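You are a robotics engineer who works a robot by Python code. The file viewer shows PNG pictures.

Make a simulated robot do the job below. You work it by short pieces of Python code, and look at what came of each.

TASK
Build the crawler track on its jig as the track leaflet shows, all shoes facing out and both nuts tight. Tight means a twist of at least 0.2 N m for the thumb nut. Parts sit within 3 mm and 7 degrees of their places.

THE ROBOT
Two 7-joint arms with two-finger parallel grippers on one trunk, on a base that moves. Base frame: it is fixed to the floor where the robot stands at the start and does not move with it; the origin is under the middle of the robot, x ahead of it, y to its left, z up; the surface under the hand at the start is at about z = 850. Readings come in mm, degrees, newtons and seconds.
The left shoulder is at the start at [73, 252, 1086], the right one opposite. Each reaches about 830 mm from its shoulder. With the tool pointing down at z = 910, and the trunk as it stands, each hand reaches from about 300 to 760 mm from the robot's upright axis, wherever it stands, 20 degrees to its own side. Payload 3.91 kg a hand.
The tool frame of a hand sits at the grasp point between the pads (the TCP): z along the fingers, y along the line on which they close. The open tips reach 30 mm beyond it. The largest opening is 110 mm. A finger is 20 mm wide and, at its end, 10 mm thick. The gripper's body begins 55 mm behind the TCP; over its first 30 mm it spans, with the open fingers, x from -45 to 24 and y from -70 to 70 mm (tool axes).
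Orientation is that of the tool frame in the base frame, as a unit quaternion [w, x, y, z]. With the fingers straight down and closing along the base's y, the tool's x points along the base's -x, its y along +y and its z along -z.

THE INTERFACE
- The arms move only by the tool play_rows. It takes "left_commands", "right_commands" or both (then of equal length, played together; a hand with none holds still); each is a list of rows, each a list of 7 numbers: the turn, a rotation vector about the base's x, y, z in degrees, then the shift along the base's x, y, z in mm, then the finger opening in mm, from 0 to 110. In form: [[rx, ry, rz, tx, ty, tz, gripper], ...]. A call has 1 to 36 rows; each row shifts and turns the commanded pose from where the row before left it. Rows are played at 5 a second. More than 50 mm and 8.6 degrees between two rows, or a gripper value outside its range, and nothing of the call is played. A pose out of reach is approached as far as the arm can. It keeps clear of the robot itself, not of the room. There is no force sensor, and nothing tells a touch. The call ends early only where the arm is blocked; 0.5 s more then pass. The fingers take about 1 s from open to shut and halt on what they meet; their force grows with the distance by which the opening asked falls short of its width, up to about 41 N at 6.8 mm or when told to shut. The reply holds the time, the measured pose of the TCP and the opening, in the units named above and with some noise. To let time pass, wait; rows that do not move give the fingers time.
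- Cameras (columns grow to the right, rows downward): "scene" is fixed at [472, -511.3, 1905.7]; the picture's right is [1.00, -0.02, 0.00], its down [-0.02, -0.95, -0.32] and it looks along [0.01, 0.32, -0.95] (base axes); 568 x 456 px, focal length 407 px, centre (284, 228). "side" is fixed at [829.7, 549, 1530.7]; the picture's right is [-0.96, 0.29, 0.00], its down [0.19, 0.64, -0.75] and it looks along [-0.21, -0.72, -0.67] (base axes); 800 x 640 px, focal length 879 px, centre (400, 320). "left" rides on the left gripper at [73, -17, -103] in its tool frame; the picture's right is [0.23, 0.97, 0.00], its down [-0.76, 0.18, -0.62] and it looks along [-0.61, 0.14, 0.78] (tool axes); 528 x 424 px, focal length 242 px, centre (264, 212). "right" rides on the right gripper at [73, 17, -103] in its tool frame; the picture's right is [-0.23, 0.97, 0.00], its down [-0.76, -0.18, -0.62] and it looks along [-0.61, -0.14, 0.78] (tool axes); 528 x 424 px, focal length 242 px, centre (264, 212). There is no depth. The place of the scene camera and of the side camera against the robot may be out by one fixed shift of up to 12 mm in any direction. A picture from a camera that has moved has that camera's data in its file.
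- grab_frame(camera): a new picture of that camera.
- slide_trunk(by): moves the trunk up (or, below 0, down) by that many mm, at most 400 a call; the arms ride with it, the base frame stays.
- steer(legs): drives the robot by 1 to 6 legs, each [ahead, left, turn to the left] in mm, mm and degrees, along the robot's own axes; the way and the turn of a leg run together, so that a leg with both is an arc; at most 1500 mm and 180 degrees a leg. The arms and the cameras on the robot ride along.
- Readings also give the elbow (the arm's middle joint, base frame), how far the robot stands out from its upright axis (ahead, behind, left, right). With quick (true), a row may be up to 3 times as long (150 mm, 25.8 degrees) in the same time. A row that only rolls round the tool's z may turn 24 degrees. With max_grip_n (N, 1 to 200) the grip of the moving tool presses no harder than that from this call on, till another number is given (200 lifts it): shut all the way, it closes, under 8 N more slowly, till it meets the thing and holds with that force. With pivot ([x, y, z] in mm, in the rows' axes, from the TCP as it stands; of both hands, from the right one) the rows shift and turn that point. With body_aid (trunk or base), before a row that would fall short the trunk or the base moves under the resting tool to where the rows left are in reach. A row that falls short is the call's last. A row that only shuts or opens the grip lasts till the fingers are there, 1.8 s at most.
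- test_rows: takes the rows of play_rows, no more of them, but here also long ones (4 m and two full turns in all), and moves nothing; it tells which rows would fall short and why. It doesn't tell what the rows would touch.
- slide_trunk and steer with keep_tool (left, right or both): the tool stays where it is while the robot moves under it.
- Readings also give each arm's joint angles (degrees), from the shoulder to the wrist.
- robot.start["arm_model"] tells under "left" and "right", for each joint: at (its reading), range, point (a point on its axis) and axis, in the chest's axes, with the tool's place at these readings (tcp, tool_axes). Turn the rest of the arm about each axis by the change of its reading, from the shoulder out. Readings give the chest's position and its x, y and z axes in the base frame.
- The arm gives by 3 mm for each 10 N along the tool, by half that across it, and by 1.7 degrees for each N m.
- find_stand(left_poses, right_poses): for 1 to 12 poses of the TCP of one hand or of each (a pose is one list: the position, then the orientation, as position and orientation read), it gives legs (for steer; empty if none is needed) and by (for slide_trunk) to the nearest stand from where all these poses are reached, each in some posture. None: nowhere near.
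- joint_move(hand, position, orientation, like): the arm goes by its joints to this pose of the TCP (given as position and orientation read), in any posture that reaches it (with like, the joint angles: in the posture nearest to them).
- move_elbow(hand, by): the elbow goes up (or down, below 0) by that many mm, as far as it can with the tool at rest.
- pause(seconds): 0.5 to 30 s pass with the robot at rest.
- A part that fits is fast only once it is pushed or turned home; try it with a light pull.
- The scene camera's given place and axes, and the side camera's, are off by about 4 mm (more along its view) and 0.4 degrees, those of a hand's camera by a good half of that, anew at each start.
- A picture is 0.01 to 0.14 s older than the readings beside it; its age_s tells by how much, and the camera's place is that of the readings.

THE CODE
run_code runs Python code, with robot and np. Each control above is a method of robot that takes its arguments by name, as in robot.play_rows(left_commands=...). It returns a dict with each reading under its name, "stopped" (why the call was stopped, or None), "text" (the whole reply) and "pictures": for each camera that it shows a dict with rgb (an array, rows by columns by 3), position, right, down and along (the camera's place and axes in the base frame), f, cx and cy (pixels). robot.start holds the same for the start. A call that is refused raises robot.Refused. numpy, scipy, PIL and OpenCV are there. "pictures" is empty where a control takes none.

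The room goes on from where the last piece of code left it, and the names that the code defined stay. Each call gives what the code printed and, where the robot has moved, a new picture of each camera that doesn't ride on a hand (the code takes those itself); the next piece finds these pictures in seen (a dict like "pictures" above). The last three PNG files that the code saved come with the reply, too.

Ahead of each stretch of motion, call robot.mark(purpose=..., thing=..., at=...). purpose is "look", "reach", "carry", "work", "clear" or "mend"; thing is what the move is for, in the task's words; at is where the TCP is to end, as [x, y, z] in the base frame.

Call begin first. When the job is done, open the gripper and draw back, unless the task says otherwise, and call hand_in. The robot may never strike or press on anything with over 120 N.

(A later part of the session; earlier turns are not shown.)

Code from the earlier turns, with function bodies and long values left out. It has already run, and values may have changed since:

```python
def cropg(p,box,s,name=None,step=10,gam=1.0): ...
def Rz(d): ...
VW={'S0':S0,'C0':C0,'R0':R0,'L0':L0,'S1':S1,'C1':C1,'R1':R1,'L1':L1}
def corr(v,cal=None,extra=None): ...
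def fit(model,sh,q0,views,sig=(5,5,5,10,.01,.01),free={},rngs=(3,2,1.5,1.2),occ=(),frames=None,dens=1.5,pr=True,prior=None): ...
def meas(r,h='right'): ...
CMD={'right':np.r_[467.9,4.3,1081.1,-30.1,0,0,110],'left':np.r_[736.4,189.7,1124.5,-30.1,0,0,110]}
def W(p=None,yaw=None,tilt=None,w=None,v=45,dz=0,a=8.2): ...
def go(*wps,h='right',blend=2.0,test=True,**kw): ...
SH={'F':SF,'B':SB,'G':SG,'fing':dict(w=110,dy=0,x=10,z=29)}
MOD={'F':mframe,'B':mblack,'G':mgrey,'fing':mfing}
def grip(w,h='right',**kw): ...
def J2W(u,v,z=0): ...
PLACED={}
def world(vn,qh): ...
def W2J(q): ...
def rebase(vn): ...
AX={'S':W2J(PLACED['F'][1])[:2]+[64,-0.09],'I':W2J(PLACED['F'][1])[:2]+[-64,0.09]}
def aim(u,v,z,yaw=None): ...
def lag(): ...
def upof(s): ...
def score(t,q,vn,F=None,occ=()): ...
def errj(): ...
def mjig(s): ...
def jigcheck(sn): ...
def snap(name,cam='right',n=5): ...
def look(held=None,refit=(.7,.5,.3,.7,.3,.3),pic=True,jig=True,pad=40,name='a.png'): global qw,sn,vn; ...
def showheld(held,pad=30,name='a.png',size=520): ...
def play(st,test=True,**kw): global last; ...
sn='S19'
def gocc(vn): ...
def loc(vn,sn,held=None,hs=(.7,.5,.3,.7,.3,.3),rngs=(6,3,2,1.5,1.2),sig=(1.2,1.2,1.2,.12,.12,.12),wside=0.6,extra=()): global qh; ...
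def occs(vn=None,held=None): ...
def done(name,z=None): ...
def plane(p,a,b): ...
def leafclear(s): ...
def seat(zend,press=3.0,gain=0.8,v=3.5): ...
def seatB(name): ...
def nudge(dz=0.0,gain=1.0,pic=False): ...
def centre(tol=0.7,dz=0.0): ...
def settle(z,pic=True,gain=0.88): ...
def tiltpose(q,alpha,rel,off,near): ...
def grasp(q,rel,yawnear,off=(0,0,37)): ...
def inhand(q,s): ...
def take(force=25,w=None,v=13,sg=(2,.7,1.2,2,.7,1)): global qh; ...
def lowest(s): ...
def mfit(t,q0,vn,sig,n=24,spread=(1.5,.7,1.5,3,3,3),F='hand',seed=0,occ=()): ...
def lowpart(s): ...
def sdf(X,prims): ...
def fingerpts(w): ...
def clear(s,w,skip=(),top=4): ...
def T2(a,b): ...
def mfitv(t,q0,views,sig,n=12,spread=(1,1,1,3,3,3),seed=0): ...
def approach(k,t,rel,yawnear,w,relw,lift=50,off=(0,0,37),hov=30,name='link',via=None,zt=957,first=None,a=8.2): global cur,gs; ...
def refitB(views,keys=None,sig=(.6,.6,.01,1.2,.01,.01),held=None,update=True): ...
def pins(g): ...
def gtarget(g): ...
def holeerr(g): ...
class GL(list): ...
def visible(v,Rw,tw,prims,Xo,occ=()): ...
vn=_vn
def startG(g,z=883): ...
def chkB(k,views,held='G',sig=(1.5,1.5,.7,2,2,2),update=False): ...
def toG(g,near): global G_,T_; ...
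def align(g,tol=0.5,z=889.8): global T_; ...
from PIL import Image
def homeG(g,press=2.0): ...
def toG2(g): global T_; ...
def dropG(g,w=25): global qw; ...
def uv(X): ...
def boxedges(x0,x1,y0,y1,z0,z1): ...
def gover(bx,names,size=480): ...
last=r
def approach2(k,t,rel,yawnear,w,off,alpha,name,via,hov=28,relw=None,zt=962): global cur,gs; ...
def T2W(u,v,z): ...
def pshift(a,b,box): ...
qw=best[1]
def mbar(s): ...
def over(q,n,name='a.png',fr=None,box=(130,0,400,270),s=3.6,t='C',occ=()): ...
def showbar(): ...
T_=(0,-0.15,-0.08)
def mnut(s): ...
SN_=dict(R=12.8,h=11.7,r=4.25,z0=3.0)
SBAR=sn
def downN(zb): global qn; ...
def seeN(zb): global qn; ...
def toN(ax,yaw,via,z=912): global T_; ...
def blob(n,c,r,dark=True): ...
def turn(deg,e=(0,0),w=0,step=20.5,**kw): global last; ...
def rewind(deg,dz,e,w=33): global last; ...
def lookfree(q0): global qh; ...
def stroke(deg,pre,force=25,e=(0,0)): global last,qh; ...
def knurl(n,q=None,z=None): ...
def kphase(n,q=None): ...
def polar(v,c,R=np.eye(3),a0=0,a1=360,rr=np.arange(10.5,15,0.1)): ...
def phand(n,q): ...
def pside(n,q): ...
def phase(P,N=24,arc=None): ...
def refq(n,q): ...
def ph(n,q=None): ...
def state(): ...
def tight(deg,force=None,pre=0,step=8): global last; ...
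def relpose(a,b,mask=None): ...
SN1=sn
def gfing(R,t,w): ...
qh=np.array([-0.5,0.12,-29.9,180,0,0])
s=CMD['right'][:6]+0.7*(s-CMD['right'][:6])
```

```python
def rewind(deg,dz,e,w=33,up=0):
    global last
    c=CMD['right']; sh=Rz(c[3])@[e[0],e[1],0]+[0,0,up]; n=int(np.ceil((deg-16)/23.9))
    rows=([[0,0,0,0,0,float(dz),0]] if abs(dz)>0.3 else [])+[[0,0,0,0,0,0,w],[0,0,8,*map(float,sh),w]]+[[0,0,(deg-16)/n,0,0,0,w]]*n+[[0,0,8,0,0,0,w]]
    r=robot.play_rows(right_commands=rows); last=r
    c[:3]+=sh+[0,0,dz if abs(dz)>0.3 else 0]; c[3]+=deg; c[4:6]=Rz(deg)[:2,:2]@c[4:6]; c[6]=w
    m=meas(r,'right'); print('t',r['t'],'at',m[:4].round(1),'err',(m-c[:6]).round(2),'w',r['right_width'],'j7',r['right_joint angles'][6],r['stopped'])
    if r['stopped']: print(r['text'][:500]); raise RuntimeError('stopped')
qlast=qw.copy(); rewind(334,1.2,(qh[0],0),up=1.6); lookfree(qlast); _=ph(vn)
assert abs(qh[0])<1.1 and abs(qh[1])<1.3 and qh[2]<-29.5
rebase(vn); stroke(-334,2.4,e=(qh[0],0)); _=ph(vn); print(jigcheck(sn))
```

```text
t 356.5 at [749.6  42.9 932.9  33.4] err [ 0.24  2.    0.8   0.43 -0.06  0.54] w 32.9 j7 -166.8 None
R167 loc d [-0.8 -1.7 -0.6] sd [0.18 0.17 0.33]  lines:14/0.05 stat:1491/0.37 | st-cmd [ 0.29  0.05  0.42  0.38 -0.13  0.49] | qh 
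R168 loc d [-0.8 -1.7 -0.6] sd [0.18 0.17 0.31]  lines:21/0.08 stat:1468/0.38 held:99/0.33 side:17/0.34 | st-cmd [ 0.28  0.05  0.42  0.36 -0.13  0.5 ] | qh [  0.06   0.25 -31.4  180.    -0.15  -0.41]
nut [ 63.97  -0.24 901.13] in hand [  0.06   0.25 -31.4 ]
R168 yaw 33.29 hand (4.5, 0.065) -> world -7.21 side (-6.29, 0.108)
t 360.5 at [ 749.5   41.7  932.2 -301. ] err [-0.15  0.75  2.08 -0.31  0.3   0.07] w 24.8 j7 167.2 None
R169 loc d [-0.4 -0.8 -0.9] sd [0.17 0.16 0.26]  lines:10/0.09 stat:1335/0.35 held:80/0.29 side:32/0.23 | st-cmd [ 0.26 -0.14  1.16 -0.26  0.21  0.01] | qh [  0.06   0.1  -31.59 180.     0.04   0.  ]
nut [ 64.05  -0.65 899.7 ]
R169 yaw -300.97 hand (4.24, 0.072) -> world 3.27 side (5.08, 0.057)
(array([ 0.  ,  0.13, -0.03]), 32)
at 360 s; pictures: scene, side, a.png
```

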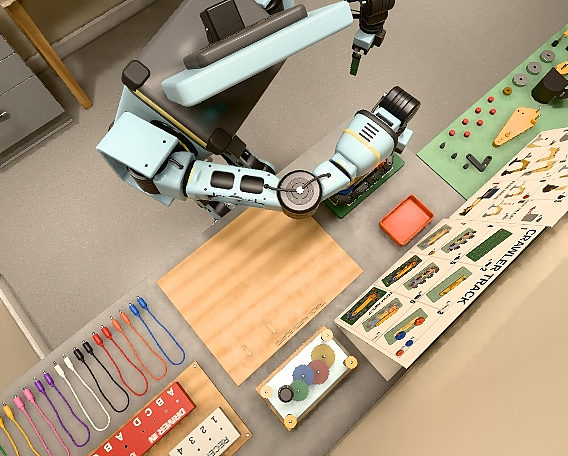

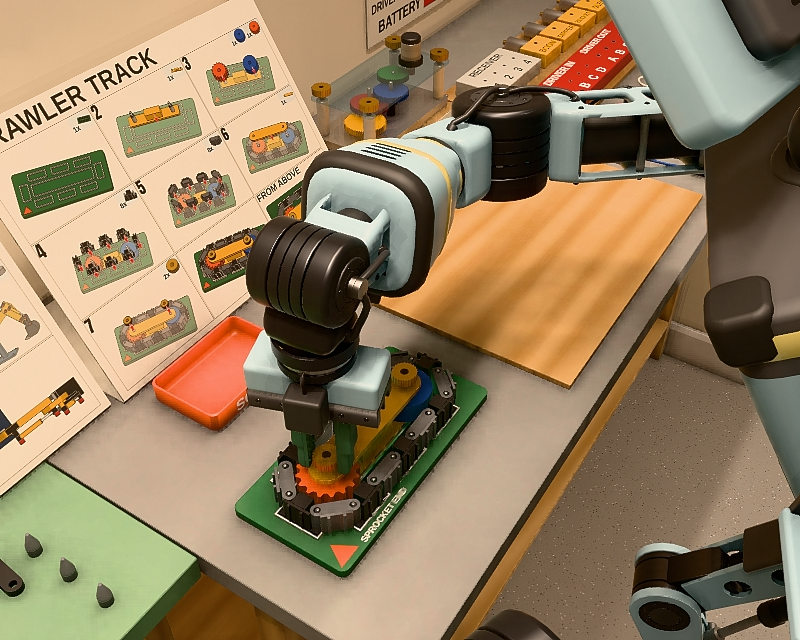

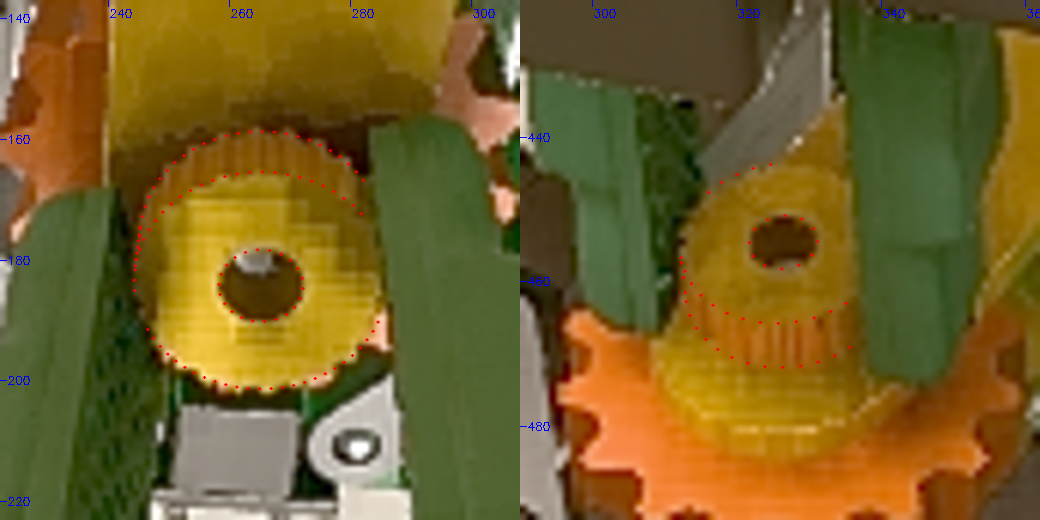

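```python
qlast=qw.copy(); rewind(334,1.1,(0,0),up=0.3); lookfree(qlast); _=ph(vn)
assert abs(qh[0])<1.1 and abs(qh[1])<1.3 and qh[2]<-30
rebase(vn); stroke(-334,2.4,e=(qh[0],0)); _=ph(vn); print(jigcheck(sn))
```

```text
t 364.6 at [749.1  41.3 932.2  33.1] err [-0.55  0.35  0.68 -0.15 -0.01 -0.1 ] w 32.6 j7 -166.6 None
R170 loc d [-0.2 -0.8 -0.2] sd [0.18 0.17 0.32]  lines:13/0.05 stat:1485/0.40 | st-cmd [-0.6  -0.18 -0.05 -0.15 -0.04 -0.1 ] | qh 
R171 loc d [-0.1 -0.8 -0.2] sd [0.17 0.17 0.31]  lines:16/0.08 stat:1465/0.39 held:98/0.30 side:23/0.26 | st-cmd [-0.58 -0.17 -0.08 -0.16 -0.04 -0.1 ] | qh [  0.76   0.01 -31.79 180.    -0.07  -0.35]
nut [ 64.11  -0.36 899.64] in hand [  0.76   0.01 -31.79]
R171 yaw 33.12 hand (-0.22, 0.061) -> world 2.9 side (3.58, 0.071)
t 368.6 at [ 749.1   40.3  930.1 -301.2] err [-0.22 -0.25  1.06 -0.3   0.24  0.27] w 25.0 j7 167.2 None
R172 loc d [-0.2 -0.6 -0.3] sd [0.17 0.16 0.25]  lines:11/0.15 stat:1351/0.37 held:82/0.34 side:45/0.30 | st-cmd [ 0.45 -0.38  1.02 -0.18  0.15  0.24] | qh [  0.74   0.1  -31.65 180.     0.04  -0.03]
nut [ 64.1   -0.81 898.41]
R172 yaw -301.05 hand (0.11, 0.093) -> world -0.94 side (0.87, 0.064)
(array([ 0.01,  0.13, -0.03]), 33)
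at 369 s; pictures: scene, side, a.png
```

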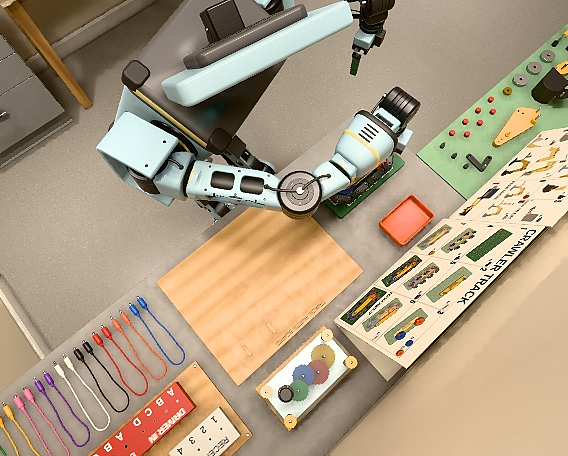

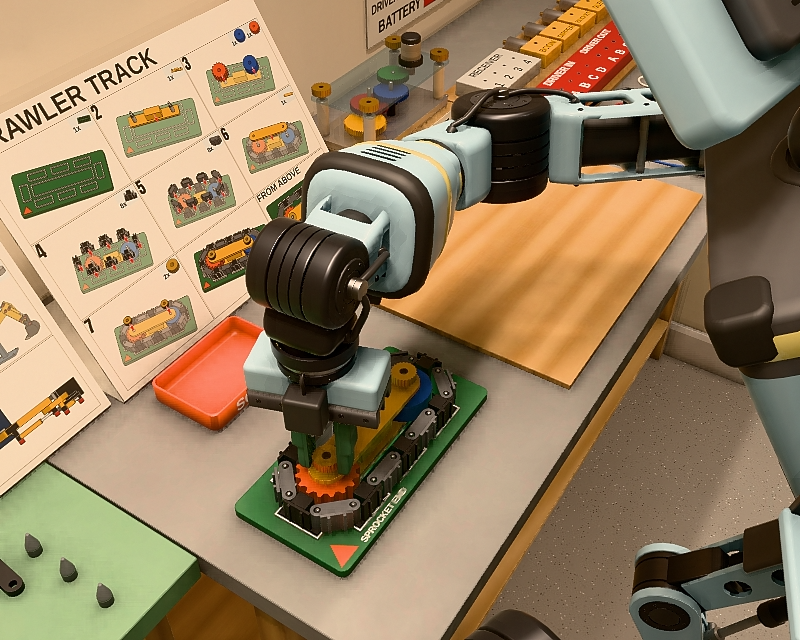

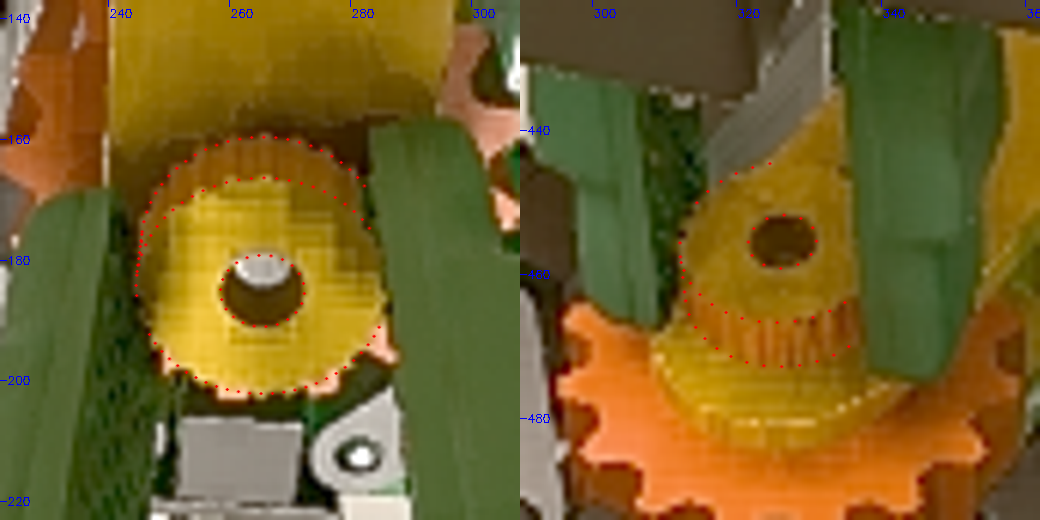

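```python
qlast=qw.copy(); rewind(335,1.0,(qh[0]*0.6,0),up=1.5); lookfree(qlast); p0_=ph(vn)
assert abs(qh[0])<1.1 and abs(qh[1])<1.3 and qh[2]<-31.5
rebase(vn); stroke(-335,3.0,force=22,e=(qh[0],0)); _=state(); print(jigcheck(sn))
```

```text
t 372.9 at [748.8  42.  933.1  34.2] err [-0.75  1.07  1.56  0.06  0.04 -0.  ] w 32.9 j7 -167.7 None
R173 loc d [-0.1 -1.1 -0.2] sd [0.19 0.18 0.32]  lines:19/0.09 stat:1490/0.39 | st-cmd [ 0.53 -0.09  0.73  0.07 -0.02 -0.07] | qh 
R174 loc d [-0.1 -1.2 -0.2] sd [0.18 0.17 0.31]  lines:18/0.10 stat:1459/0.39 held:101/0.33 side:26/0.30 | st-cmd [ 0.51 -0.1   0.76  0.05 -0.01 -0.07] | qh [ -0.07   0.56 -33.85 180.    -0.02  -0.3 ]
nut [ 64.14  -0.35 898.44] in hand [ -0.07   0.56 -33.85]
R174 yaw 34.18 hand (-3.94, 0.134) -> world 0.24 side (0.28, 0.063)
t 377.5 at [ 749.4   42.4  929.5 -300.5] err [-0.65  1.57  0.21  0.31 -0.12  0.01] w 24.8 j7 166.8 None
R175 loc d [-1.  -1.3  0.8] sd [0.16 0.16 0.25]  lines:11/0.06 stat:1351/0.32 held:78/0.41 side:43/0.31 | st-cmd [-0.46  0.36  0.73  0.33 -0.2  -0.02] | qh [  0.12   0.1  -33.16 180.     0.05   0.03]
nut [ 64.05  -0.38 896.87]
R175 yaw -300.5 hand (-1.37, 0.07) -> world -1.87 side (-2.58, 0.041)
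Traceback (most recent call last):
  File "code181", line 3, in <module>
    rebase(vn); stroke(-335,3.0,force=22,e=(qh[0],0)); _=state(); print(jigcheck(sn))
                                                         ~~~~~^^
  File "code164", line 12, in state
    p=ph(vn); print('  side shift: jig',pshift(SBAR,sn,(315,538,375,585))[0],'S stud',pshift(SBAR,sn,(306,452,345,490))[0]); return p
                                                                                      ~~~~~~^^^^^^^^^^^^^^^^^^^^^^^^^^^
  File "code133", line 3, in pshift
    M=np.eye(2,3,dtype=np.float32); cc,M=cv2.findTransformECC(A,B,M,cv2.MOTION_TRANSLATION,(3,50,1e-5),None,3); return M[:,2].round(2),round(cc,3)
                                         ~~~~~~~~~~~~~~~~~~~~^^^^^^^^^^^^^^^^^^^^^^^^^^^^^^^^^^^^^^^^^^^^^^^^^
cv2.error: OpenCV(4.12.0) /io/opencv/modules/video/src/ecc.cpp:589: error: (-7:Iterations do not converge) The algorithm stopped before its convergence. The correlation is going to be minimized. Images may be uncorrelated or non-overlapped in function 'findTransformECC'
at 377 s; pictures: scene, side, a.png
```

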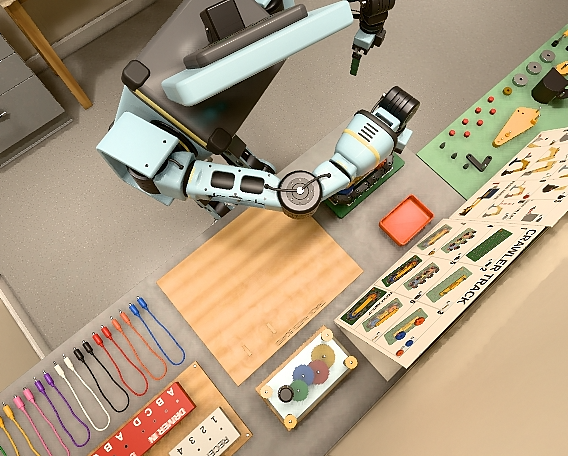

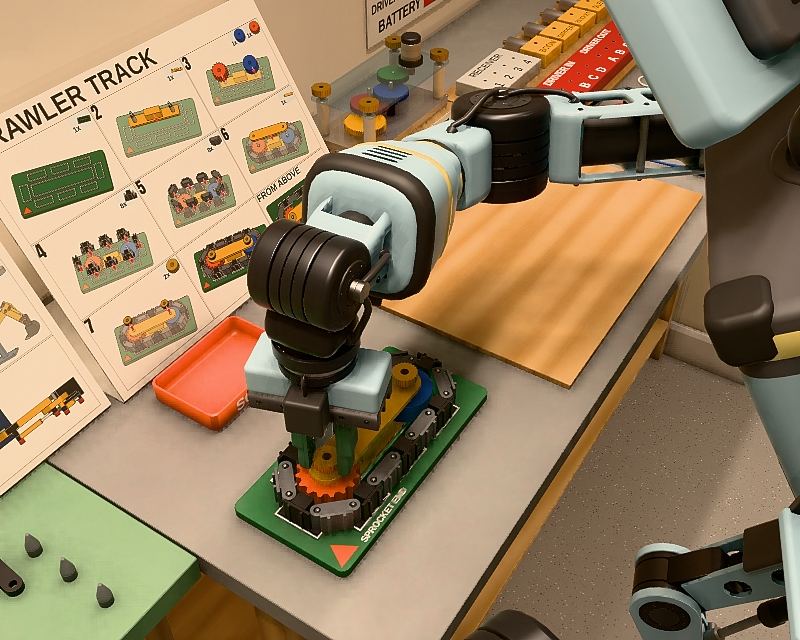

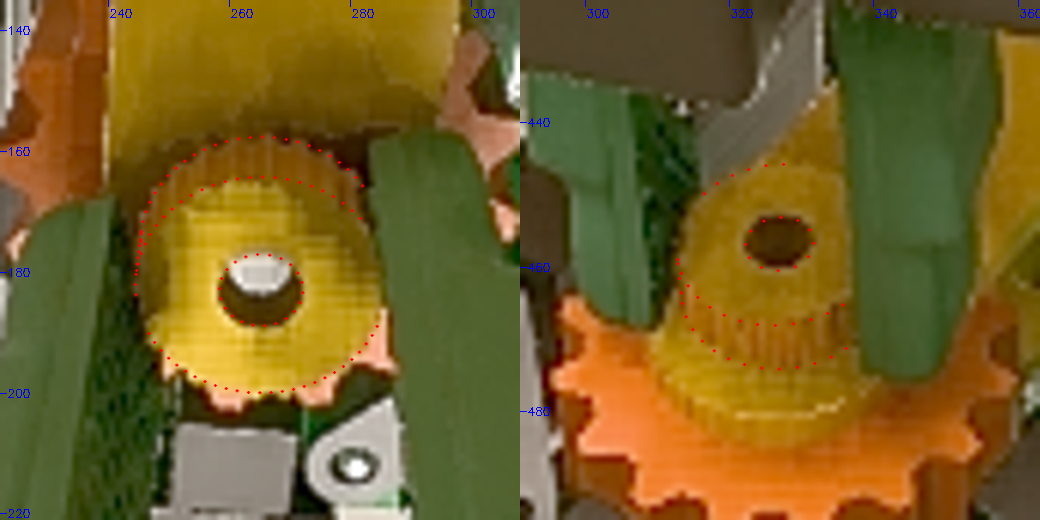

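```python
def state():
    p=ph(vn); print('  side shift: jig',pshift(SBAR,sn,(315,538,375,585))[0],pshift(SBAR,sn,(440,370,492,420))[0]); return p
_=state()
qlast=qw.copy(); rewind(85,0.6,(0,0),up=0.3); lookfree(qlast); _=ph(vn)
assert abs(qh[0])<1.1 and abs(qh[1])<1.3 and qh[2]<-31.8
rebase(vn); qh[1]=0.15; tight(-38,200,2.4,step=8)
```

```text
R175 yaw -300.5 hand (-1.37, 0.07) -> world -1.87 side (-2.58, 0.041)
  side shift: jig [-0.05 -0.16] [-0.16  0.07]
t 379.5 at [ 750.7   41.7  928.7 -215.7] err [ 0.65  0.87 -1.49  0.08 -0.13 -0.03] w 32.8 j7 82.3 None
R176 loc d [ 0.6 -0.8  0. ] sd [0.16 0.16 0.32]  lines:16/0.13 stat:2334/0.36 | st-cmd [ 1.88  0.08 -0.33  0.11 -0.14 -0.09] | qh 
R177 loc d [ 0.6 -0.8  0. ] sd [0.16 0.16 0.32]  lines:16/0.13 stat:2319/0.36 held:103/0.39 | st-cmd [ 1.88  0.08 -0.33  0.11 -0.14 -0.09] | qh [  2.22   0.79 -32.78 180.    -0.08  -0.46]
nut [ 64.52  -0.4  897.08] in hand [  2.22   0.79 -32.78]
R177 yaw -215.72 hand (3.72, 0.117) -> world -2.0 side (-0.65, 0.074)
Traceback (most recent call last):
  File "code182", line 5, in <module>
    assert abs(qh[0])<1.1 and abs(qh[1])<1.3 and qh[2]<-31.8
           ^^^^^^^^^^^^^^^^^^^^^^^^^^^^^^^^^^^^^^^^^^^^^^^^^
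AssertionError
at 380 s; pictures: scene, side, a.png
```

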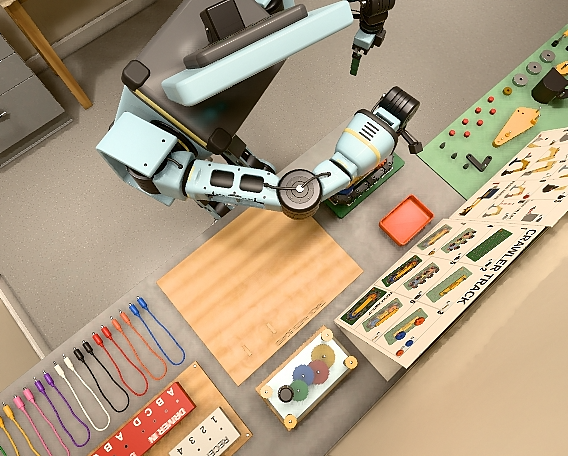

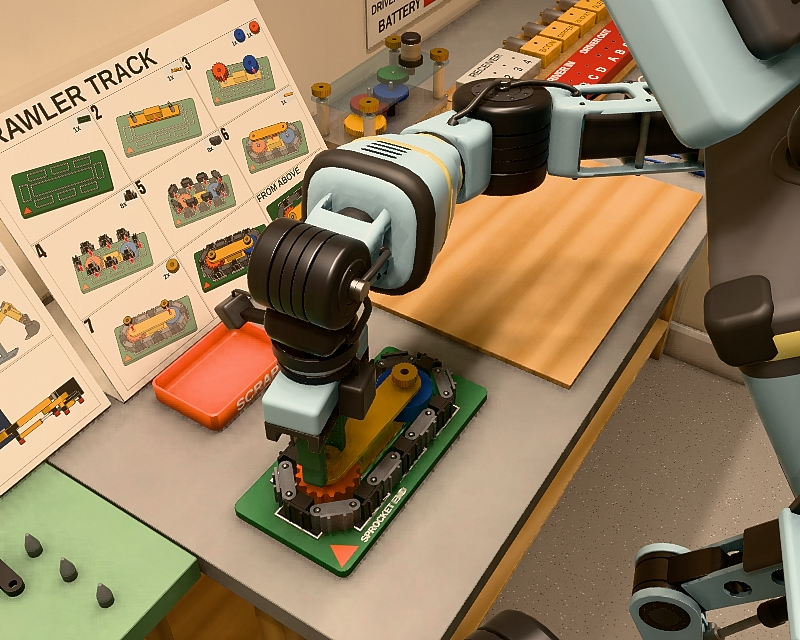

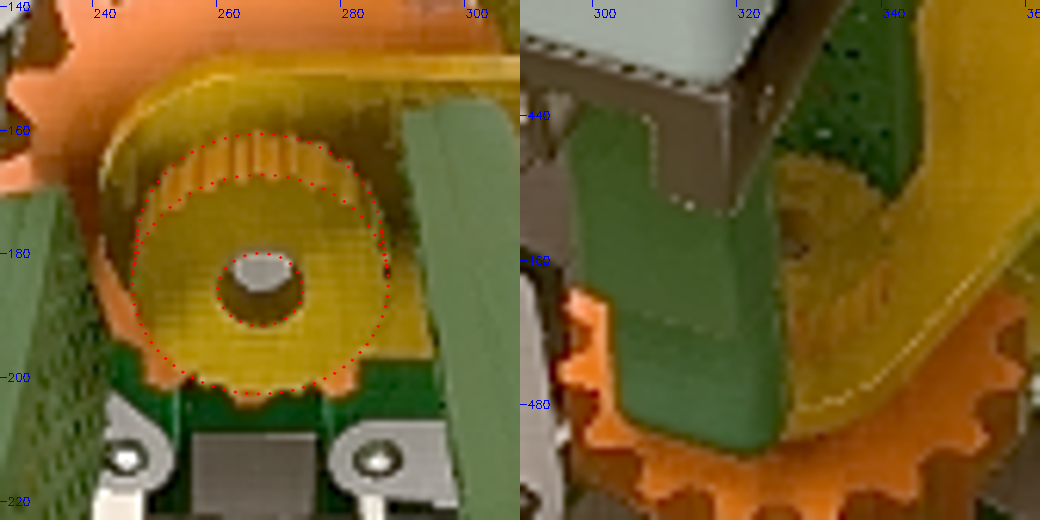

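```python
qlast=qw.copy(); rebase(vn); s=CMD['right'].copy(); s[:3]+=Rz(s[3])@[1.6,0.5,0.3]; s[6]=31; s2=s.copy(); s2[6]=0
play({'right':np.array([s,s2])},test=False,max_grip_n=200); lookfree(qlast); _=state()
```

```text
r t 380.2 n 2 at [ 748.3   40.7  930.7 -215.7] err [-2.  -0.7  0.5 -0.  -0.  -0. ] w 24.9 j7 82.9
R178 loc d [ 0.9 -1.2 -0.2] sd [0.16 0.16 0.32]  lines:15/0.13 stat:2427/0.36 | st-cmd [-0.52 -0.39  0.03 -0.07  0.   -0.13] | qh 
R179 loc d [ 0.9 -1.2 -0.2] sd [0.16 0.16 0.31]  lines:16/0.14 stat:2403/0.36 held:83/0.29 | st-cmd [-0.54 -0.39  0.02 -0.07  0.   -0.13] | qh [  0.76  -0.07 -32.93 180.    -0.01  -0.55]
nut [ 64.23  -0.18 897.25] in hand [  0.76  -0.07 -32.93]
R179 yaw -215.79 hand (4.1, 0.108) -> world -1.69 side (-1.92, 0.047)
  side shift: jig [-0.03 -0.1 ] [-0.15  0.08]
at 380 s; pictures: scene, side, a.png
```

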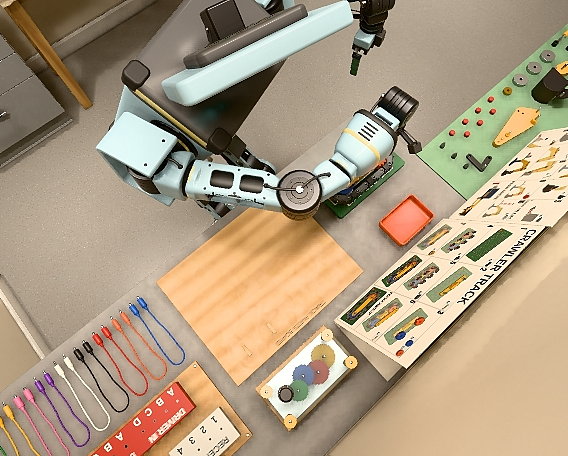

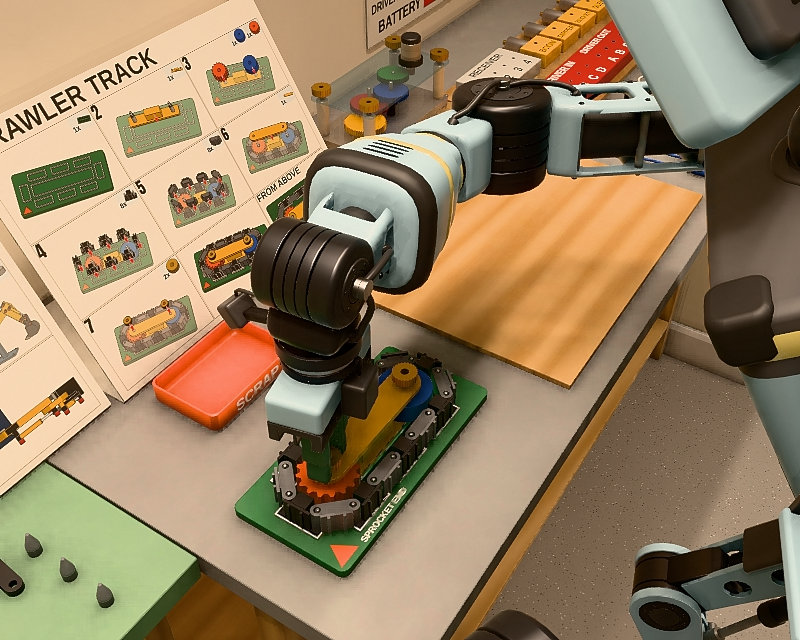

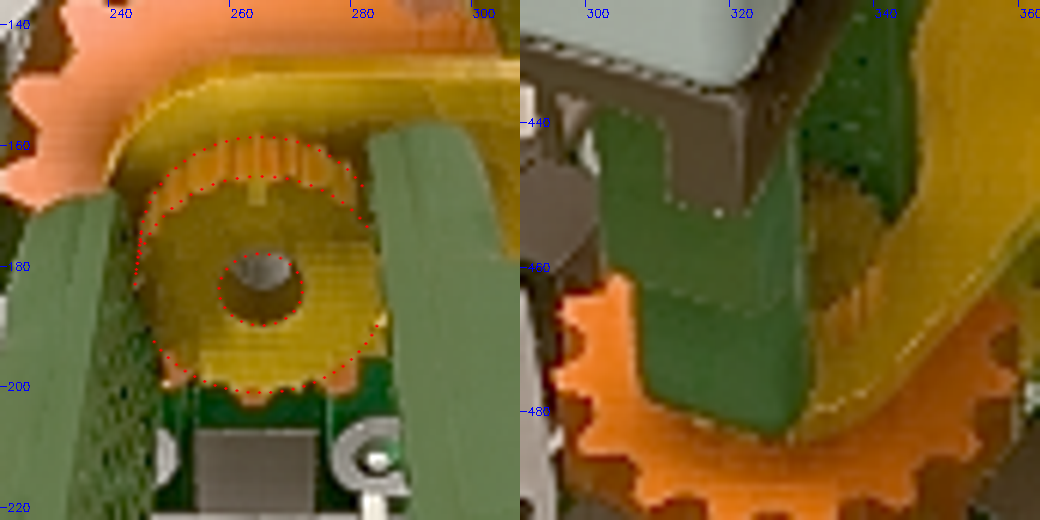

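```python
qh[4:6]=0; tight(-23,None,2.3,step=8)
```

```text
t 381.5 err [-2.35  1.27  1.13 -0.1   0.06 -0.02] w 24.9 j7 105.7 None
R180 loc d [ 0.5 -1.6  0. ] sd [0.16 0.16 0.27]  lines:14/0.05 stat:2098/0.34 held:80/0.30 side:20/0.30 | st-cmd [-1.06  0.08  1.5  -0.05  0.12 -0.14] | qh [  0.55  -0.05 -33.11 180.    -0.01  -0.02]
nut [ 64.34   0.36 896.25] jig (array([ 0.04,  0.11, -0.03]), 31)
R180 yaw -238.77 hand (5.56, 0.095) -> world 6.79 side (-2.7, 0.029)
  side shift: jig [-0.02 -0.1 ] [-0.13  0.07]
at 381 s; pictures: scene, side, a.png
```

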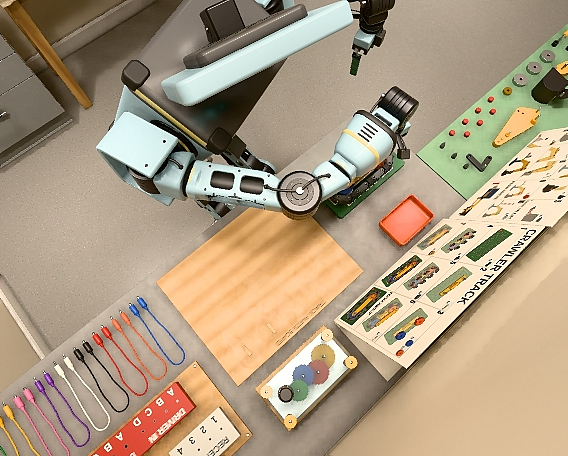

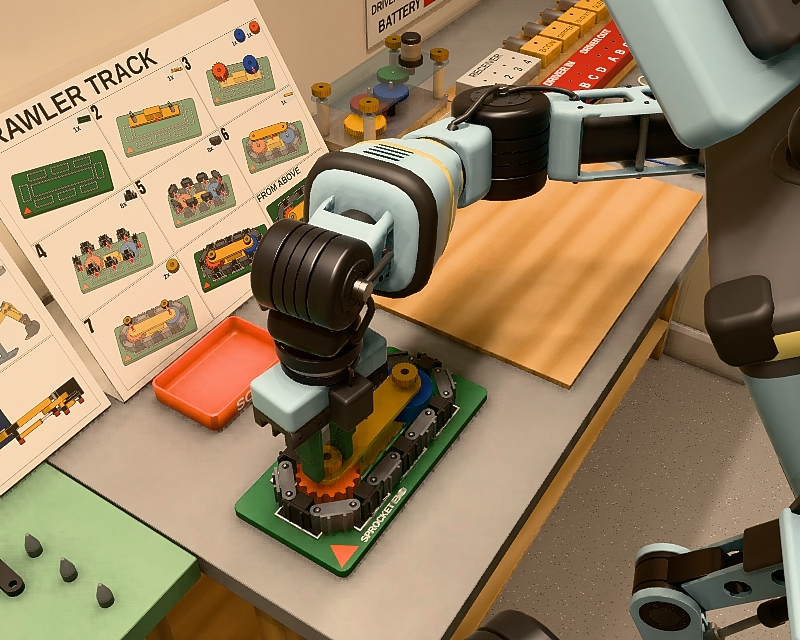

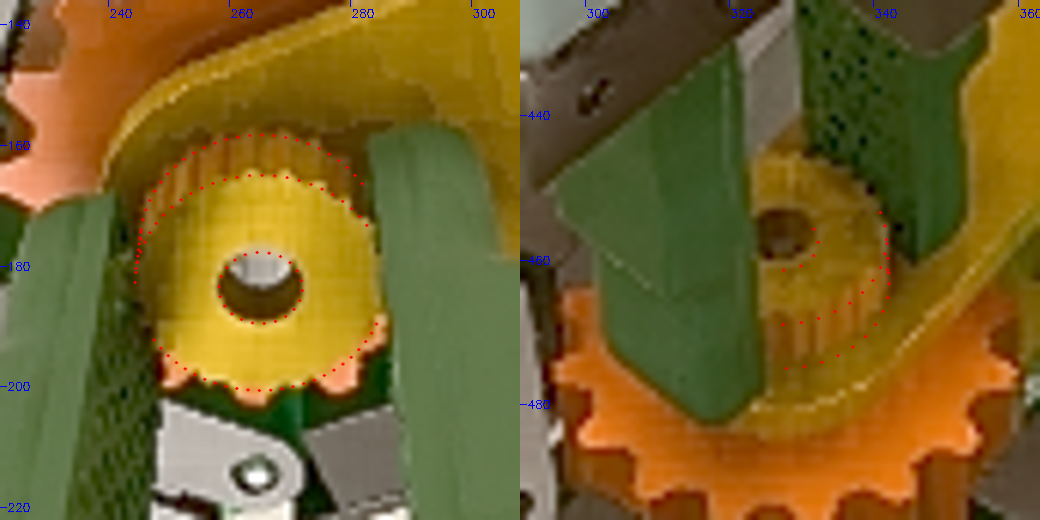

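```python
tight(-22,None,0,step=8)
```

```text
t 382.5 err [-0.65  0.87  1.33 -0.11 -0.01 -0.21] w 24.5 j7 127.5 None
R181 loc d [-0.  -0.2 -0.2] sd [0.17 0.16 0.26]  lines:8/0.06 stat:1640/0.36 held:75/0.30 side:34/0.60 | st-cmd [-1.11  0.22  0.96 -0.03  0.04 -0.18] | qh [  0.43  -0.11 -32.97 180.    -0.    -0.05]
nut [ 64.45   0.28 895.86] jig (array([ 0.01,  0.14, -0.03]), 29)
R181 yaw -260.74 hand (-4.49, 0.108) -> world 4.77 side (-2.02, 0.016)
  side shift: jig [-0.05 -0.11] [-0.12  0.1 ]
at 382 s; pictures: scene, side, a.png
```

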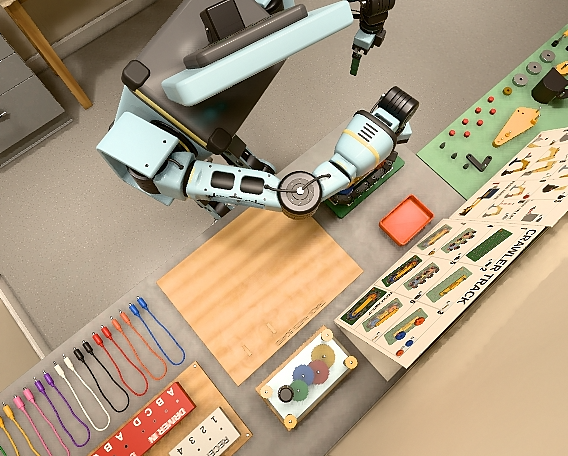

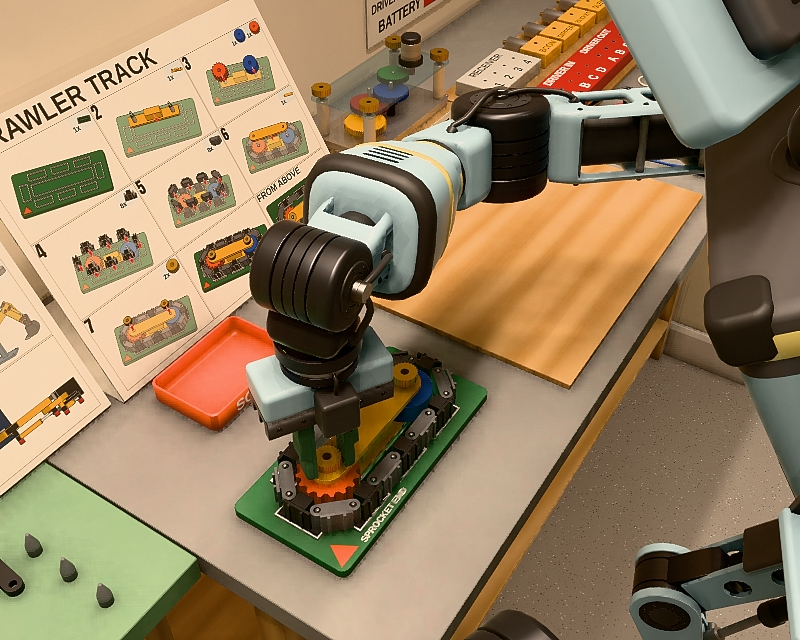

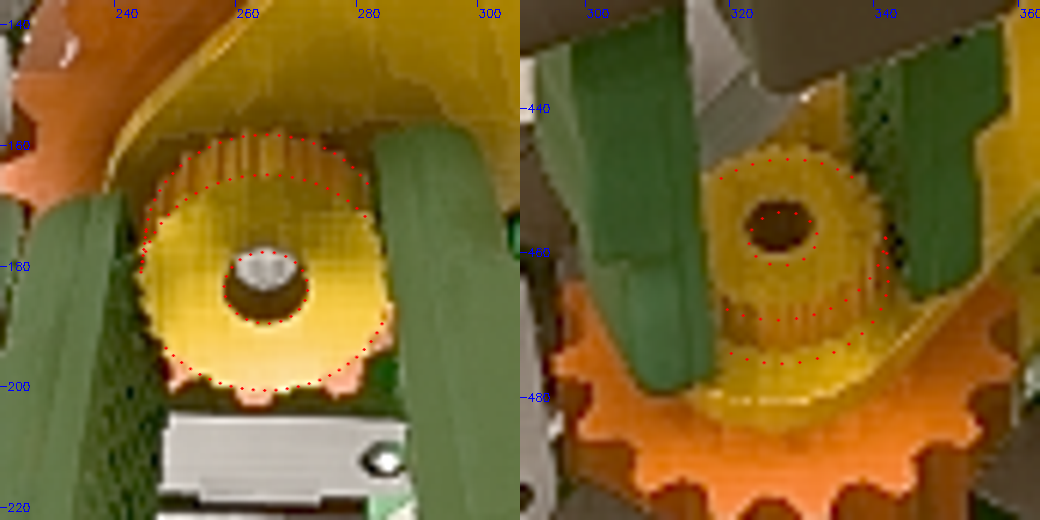

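```python
def nutfix(n,z=897.05):
    s_='S'+n[1:]; oc=gfing(*VW[n]['tcp'])
    w_,_=fit(mnut,SN_,np.r_[J2W(64.1,-0.4,z),VW[n]['st'][3]+180,0,0],[n,s_],sig=(.7,.7,.3,.01,.01,.01),rngs=(1.5,1.2,1),occ=oc,pr=False)
    q=inhand(w_,VW[n]['st']); q[3:]=[180,0,0]; print(n,'nut',W2J(w_)[:3].round(2),'in hand',q[:3].round(2)); ph(n,q); return q
for n in('R179','R180','R181'): q=nutfix(n)
qh=q; tight(-7); qh=nutfix(vn)
```

```text
R179 nut [ 64.12  -0.18 897.1 ] in hand [  0.79   0.03 -33.09]
R179 yaw -215.79 hand (4.1, 0.109) -> world -1.69 side (-1.8, 0.031)
R180 nut [ 64.06  -0.23 897.11] in hand [ -0.09   0.12 -32.26]
R180 yaw -238.77 hand (5.57, 0.093) -> world 6.8 side (-7.28, 0.078)
R181 nut [ 63.94  -0.3  897.13] in hand [ -0.34   0.03 -31.71]
R181 yaw -260.74 hand (-4.56, 0.102) -> world 4.7 side (5.65, 0.095)
t 383.1 err [-1.45  1.07 -0.27  0.47  0.14 -0.07] w 24.5 j7 133.9 None
R182 loc d [ 0.7 -1.2  0.4] sd [0.16 0.16 0.25]  lines:6/0.08 stat:1607/0.36 held:80/0.32 side:49/0.16 | st-cmd [-0.82 -0.56  0.54  0.46  0.17 -0.12] | qh [  0.     0.04 -31.36 180.    -0.01   0.03]
nut [ 63.83  -0.68 897.05] jig (array([ 0.04,  0.1 , -0.04]), 28)
R182 yaw -267.26 hand (1.64, 0.137) -> world 4.38 side (4.24, 0.097)
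  side shift: jig [-0.04 -0.11] [-0.15  0.08]
R182 nut [ 63.91  -0.52 897.08] in hand [  0.18   0.08 -31.33]
R182 yaw -267.26 hand (1.59, 0.138) -> world 4.33 side (4.21, 0.096)
at 383 s; pictures: scene, side, a.png
```

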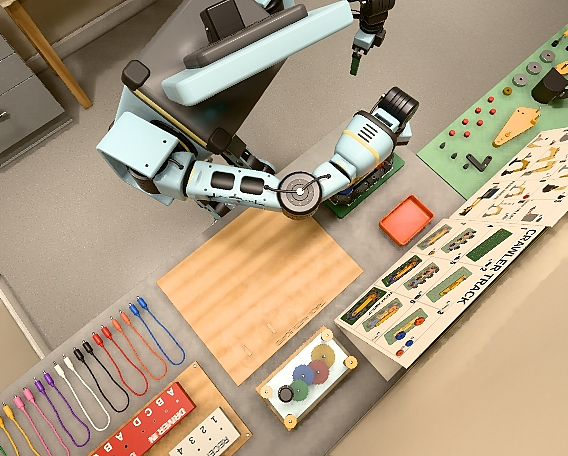

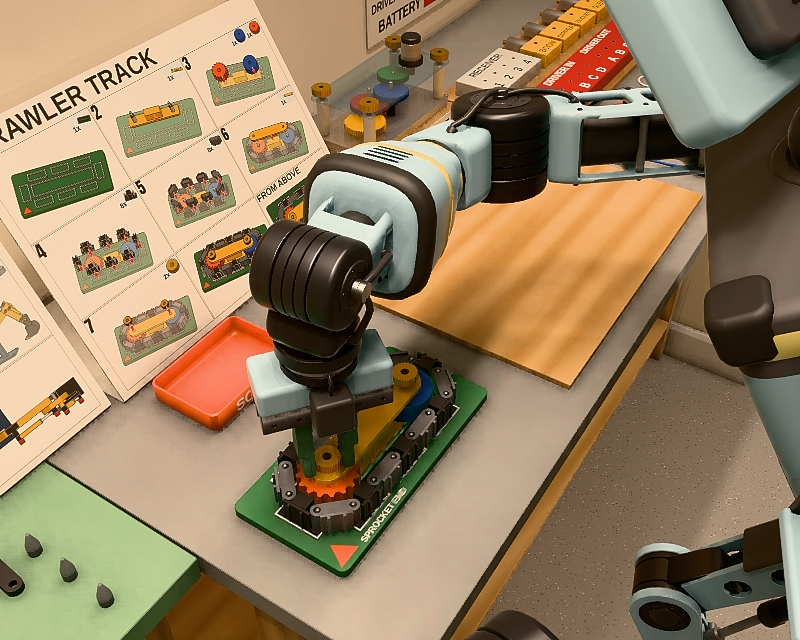

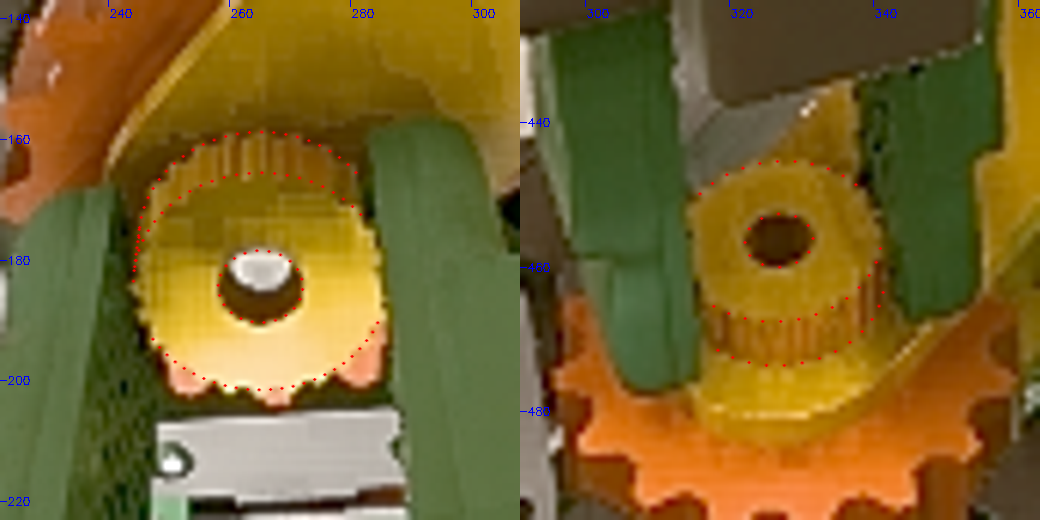

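```python
VT=vn; p=CMD['right'][:3]; qlast=world(vn,qh)
robot.mark(purpose='clear',thing='thumb nut',at=[float(x) for x in p])
grip(34); lookfree(qlast); print(relpose(VT,vn)); _=state()
```

```text
r t 383.6 n 1 at [ 749.2   41.7  926.8 -267.9] err [-1.1  0.3 -1.1 -0.2  0.1  0.1] w 33.7 j7 134.6
R183 loc d [-0.1 -1.2  0.1] sd [0.18 0.17 0.26]  lines:5/0.18 stat:1649/0.34 | st-cmd [-0.77 -0.72 -0.59 -0.13  0.17 -0.07] | qh 
R184 loc d [-0.2 -1.2  0.2] sd [0.16 0.16 0.25]  lines:5/0.18 stat:1637/0.33 held:96/0.31 side:68/0.15 | st-cmd [-0.84 -0.75 -0.57 -0.14  0.16 -0.08] | qh [  0.41  -0.03 -30.07 180.    -0.    -0.3 ]
nut [ 64.    -0.52 897.23] in hand [  0.41  -0.03 -30.07]
(array([-0.138, -0.253, -1.071, -0.02 , -0.06 , -0.662]), 257, np.float64(0.15))
R184 yaw -267.85 hand (2.41, 0.16) -> world 4.56 side (4.38, 0.141)
  side shift: jig [-0.05 -0.1 ] [-0.14  0.1 ]
at 384 s; pictures: scene, side, a.png
```

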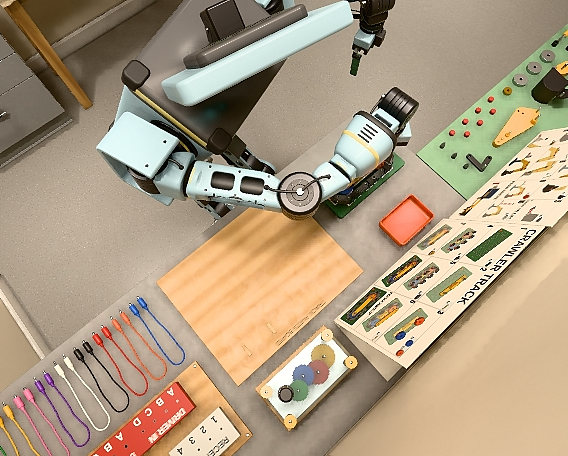

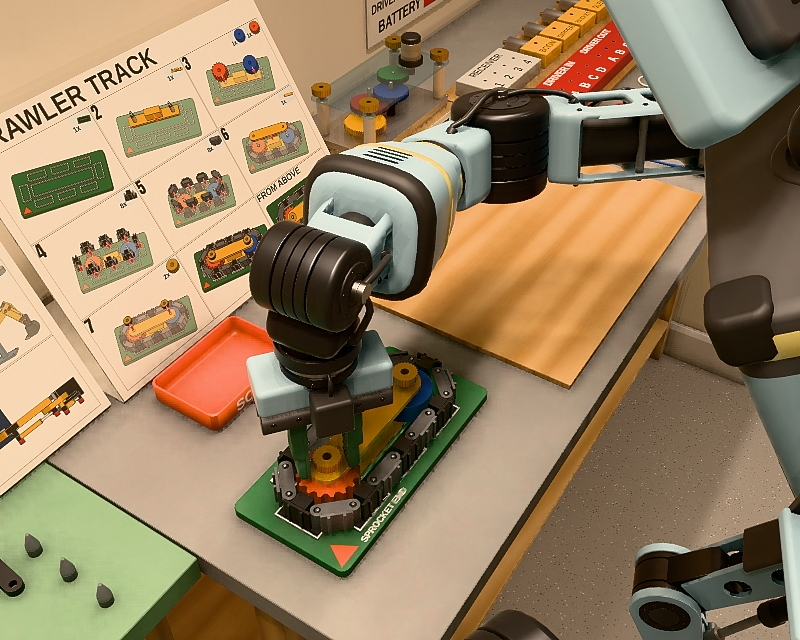

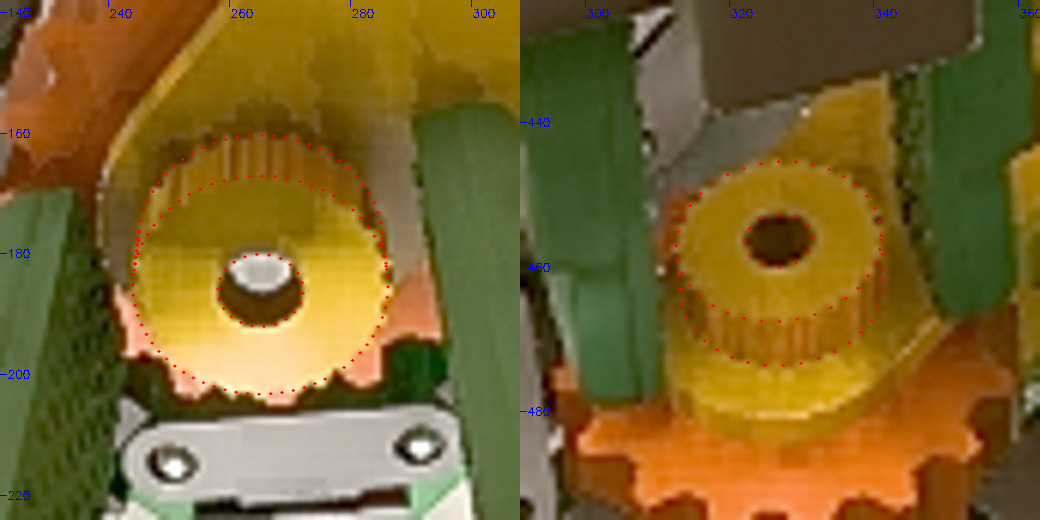

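```python
tg=[545.,-120.,1020.]; robot.mark(purpose='clear',thing='crawler track',at=tg)
go(W(dz=36,v=18),W(tg,-205,[0,0],w=80,v=38))
snap('Sf','side'); snap('Cf','scene')
PLACED['nS']=('N',np.r_[J2W(64.0,-0.4,897.1),0,0,0])
print('jig',jigcheck('Sf'))
for k,(t,q) in PLACED.items():
    if t in 'FSI': continue
    oc=[o for kk,o in zip(list(PLACED)+['slab'],occs()) if kk!=k]
    q2,_=fit(MOD[t],SH[t],q,['Sf'],sig=(.6,.6,.5,1.5 if t!='N' else .01,.5,.5),rngs=(2,1.5,1.2),occ=oc,pr=False); print(k,W2J(q2).round(1),'d',(q2-q)[:4].round(2))
for k in('nI','nS'): print(k,'teeth',phase(polar(corr(VW['Sf']),PLACED[k][1][:3]+[0,0,13],np.eye(3),-180,180)))
print('nI earlier',phase(polar(corr(VW[SN1]),PLACED['nI'][1][:3]+[0,0,13],np.eye(3),-180,180)))
cropg(VW['Sf'],(228,330,495,585),4.4,'a.png',step=0,gam=0.75)
Image.fromarray(np.hstack([VW['C0']['rgb'],VW['Cf']['rgb']])).resize((1704,684),Image.LANCZOS).save('b.png')
cropg(VW['Sf'],(0,0,365,405),3.2,'c.png',step=0)
```

```text
r t 386.7 n 12 at [ 542.6 -120.6 1019.5 -205.2] err [-2.4 -0.6 -0.5 -0.2  0.1  0.1] w 79.6 j7 85.3
jig (array([-0.01,  0.15, -0.04]), 48)
bS [102.4   0.1 863.  -89.7  -0.1   0. ] d [ 0.03 -0.03 -0.    0.02]
bI [-102.6    0.3  863.    90.2   -0.     0. ] d [-0.02 -0.01  0.02 -0.  ]
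bF1 [-64.4 -38.8 863.  180.    0.    0. ] d [-0.05  0.02 -0.01  0.19]
bF2 [ -0.5 -38.9 863.  180.    0.1   0. ] d [ 0.21 -0.07  0.01 -0.36]
bF3 [ 63.5 -38.5 863.  179.9  -0.    0. ] d [ 0.02 -0.01  0.01  0.11]
bN3 [ 64.2  38.9 863.    0.    0.    0. ] d [ 0.03  0.04 -0.02 -0.04]
bN1 [-64.   38.9 863.   -0.7   0.    0.1] d [ 0.01  0.07 -0.04 -0.02]
bN2 [  0.   38.8 862.9   0.2  -0.    0.1] d [ 0.    0.17 -0.1  -0.02]
gNI [-32.1  38.5 868.    1.6  -0.1   0. ] d [ 0.16  0.31 -0.21  0.21]
gIN [-91.2  27.9 868.2  46.3  -0.    0. ] d [-0.06  0.11 -0.04  0.05]
gFI [-32.4 -39.2 868.2 179.6  -0.    0. ] d [ 0.29 -0.04 -0.   -0.45]
gFS [  31.3  -38.9  868.2 -178.6   -0.     0.1] d [ 0.57 -0.1   0.01  0.9 ]
gSN [ 91.8  27.7 868.2 -45.9  -0.    0.1] d [-0.01  0.1  -0.03 -0.26]
gIF [-90.7 -27.5 868.1 134.6   0.    0.1] d [ 0.03  0.08 -0.06  0.36]
gSF [  91.2  -26.6  868.2 -135.7   -0.     0.1] d [-0.01  0.1  -0.04 -0.14]
gNS [ 32.2  39.2 868.1  -0.6  -0.   -0.1] d [-0.45  0.29 -0.09  0.03]
C [  0.5  -0.4 892.9  -0.2  -0.   -0.1] d [-0.   -0.01  0.01  0.01]
nI [-64.    0.3 897.  -40.4   0.   -0. ] d [-0.18  0.05 -0.    0.  ]
nS [ 64.   -0.4 897.1 -40.4   0.   -0. ] d [-0.   -0.06  0.04  0.  ]
nI teeth (-3.03, 0.038)
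nS teeth (3.86, 0.1)
nI earlier (-3.0, 0.052)
at 387 s; pictures: scene, side, a.png, b.png, c.png
```

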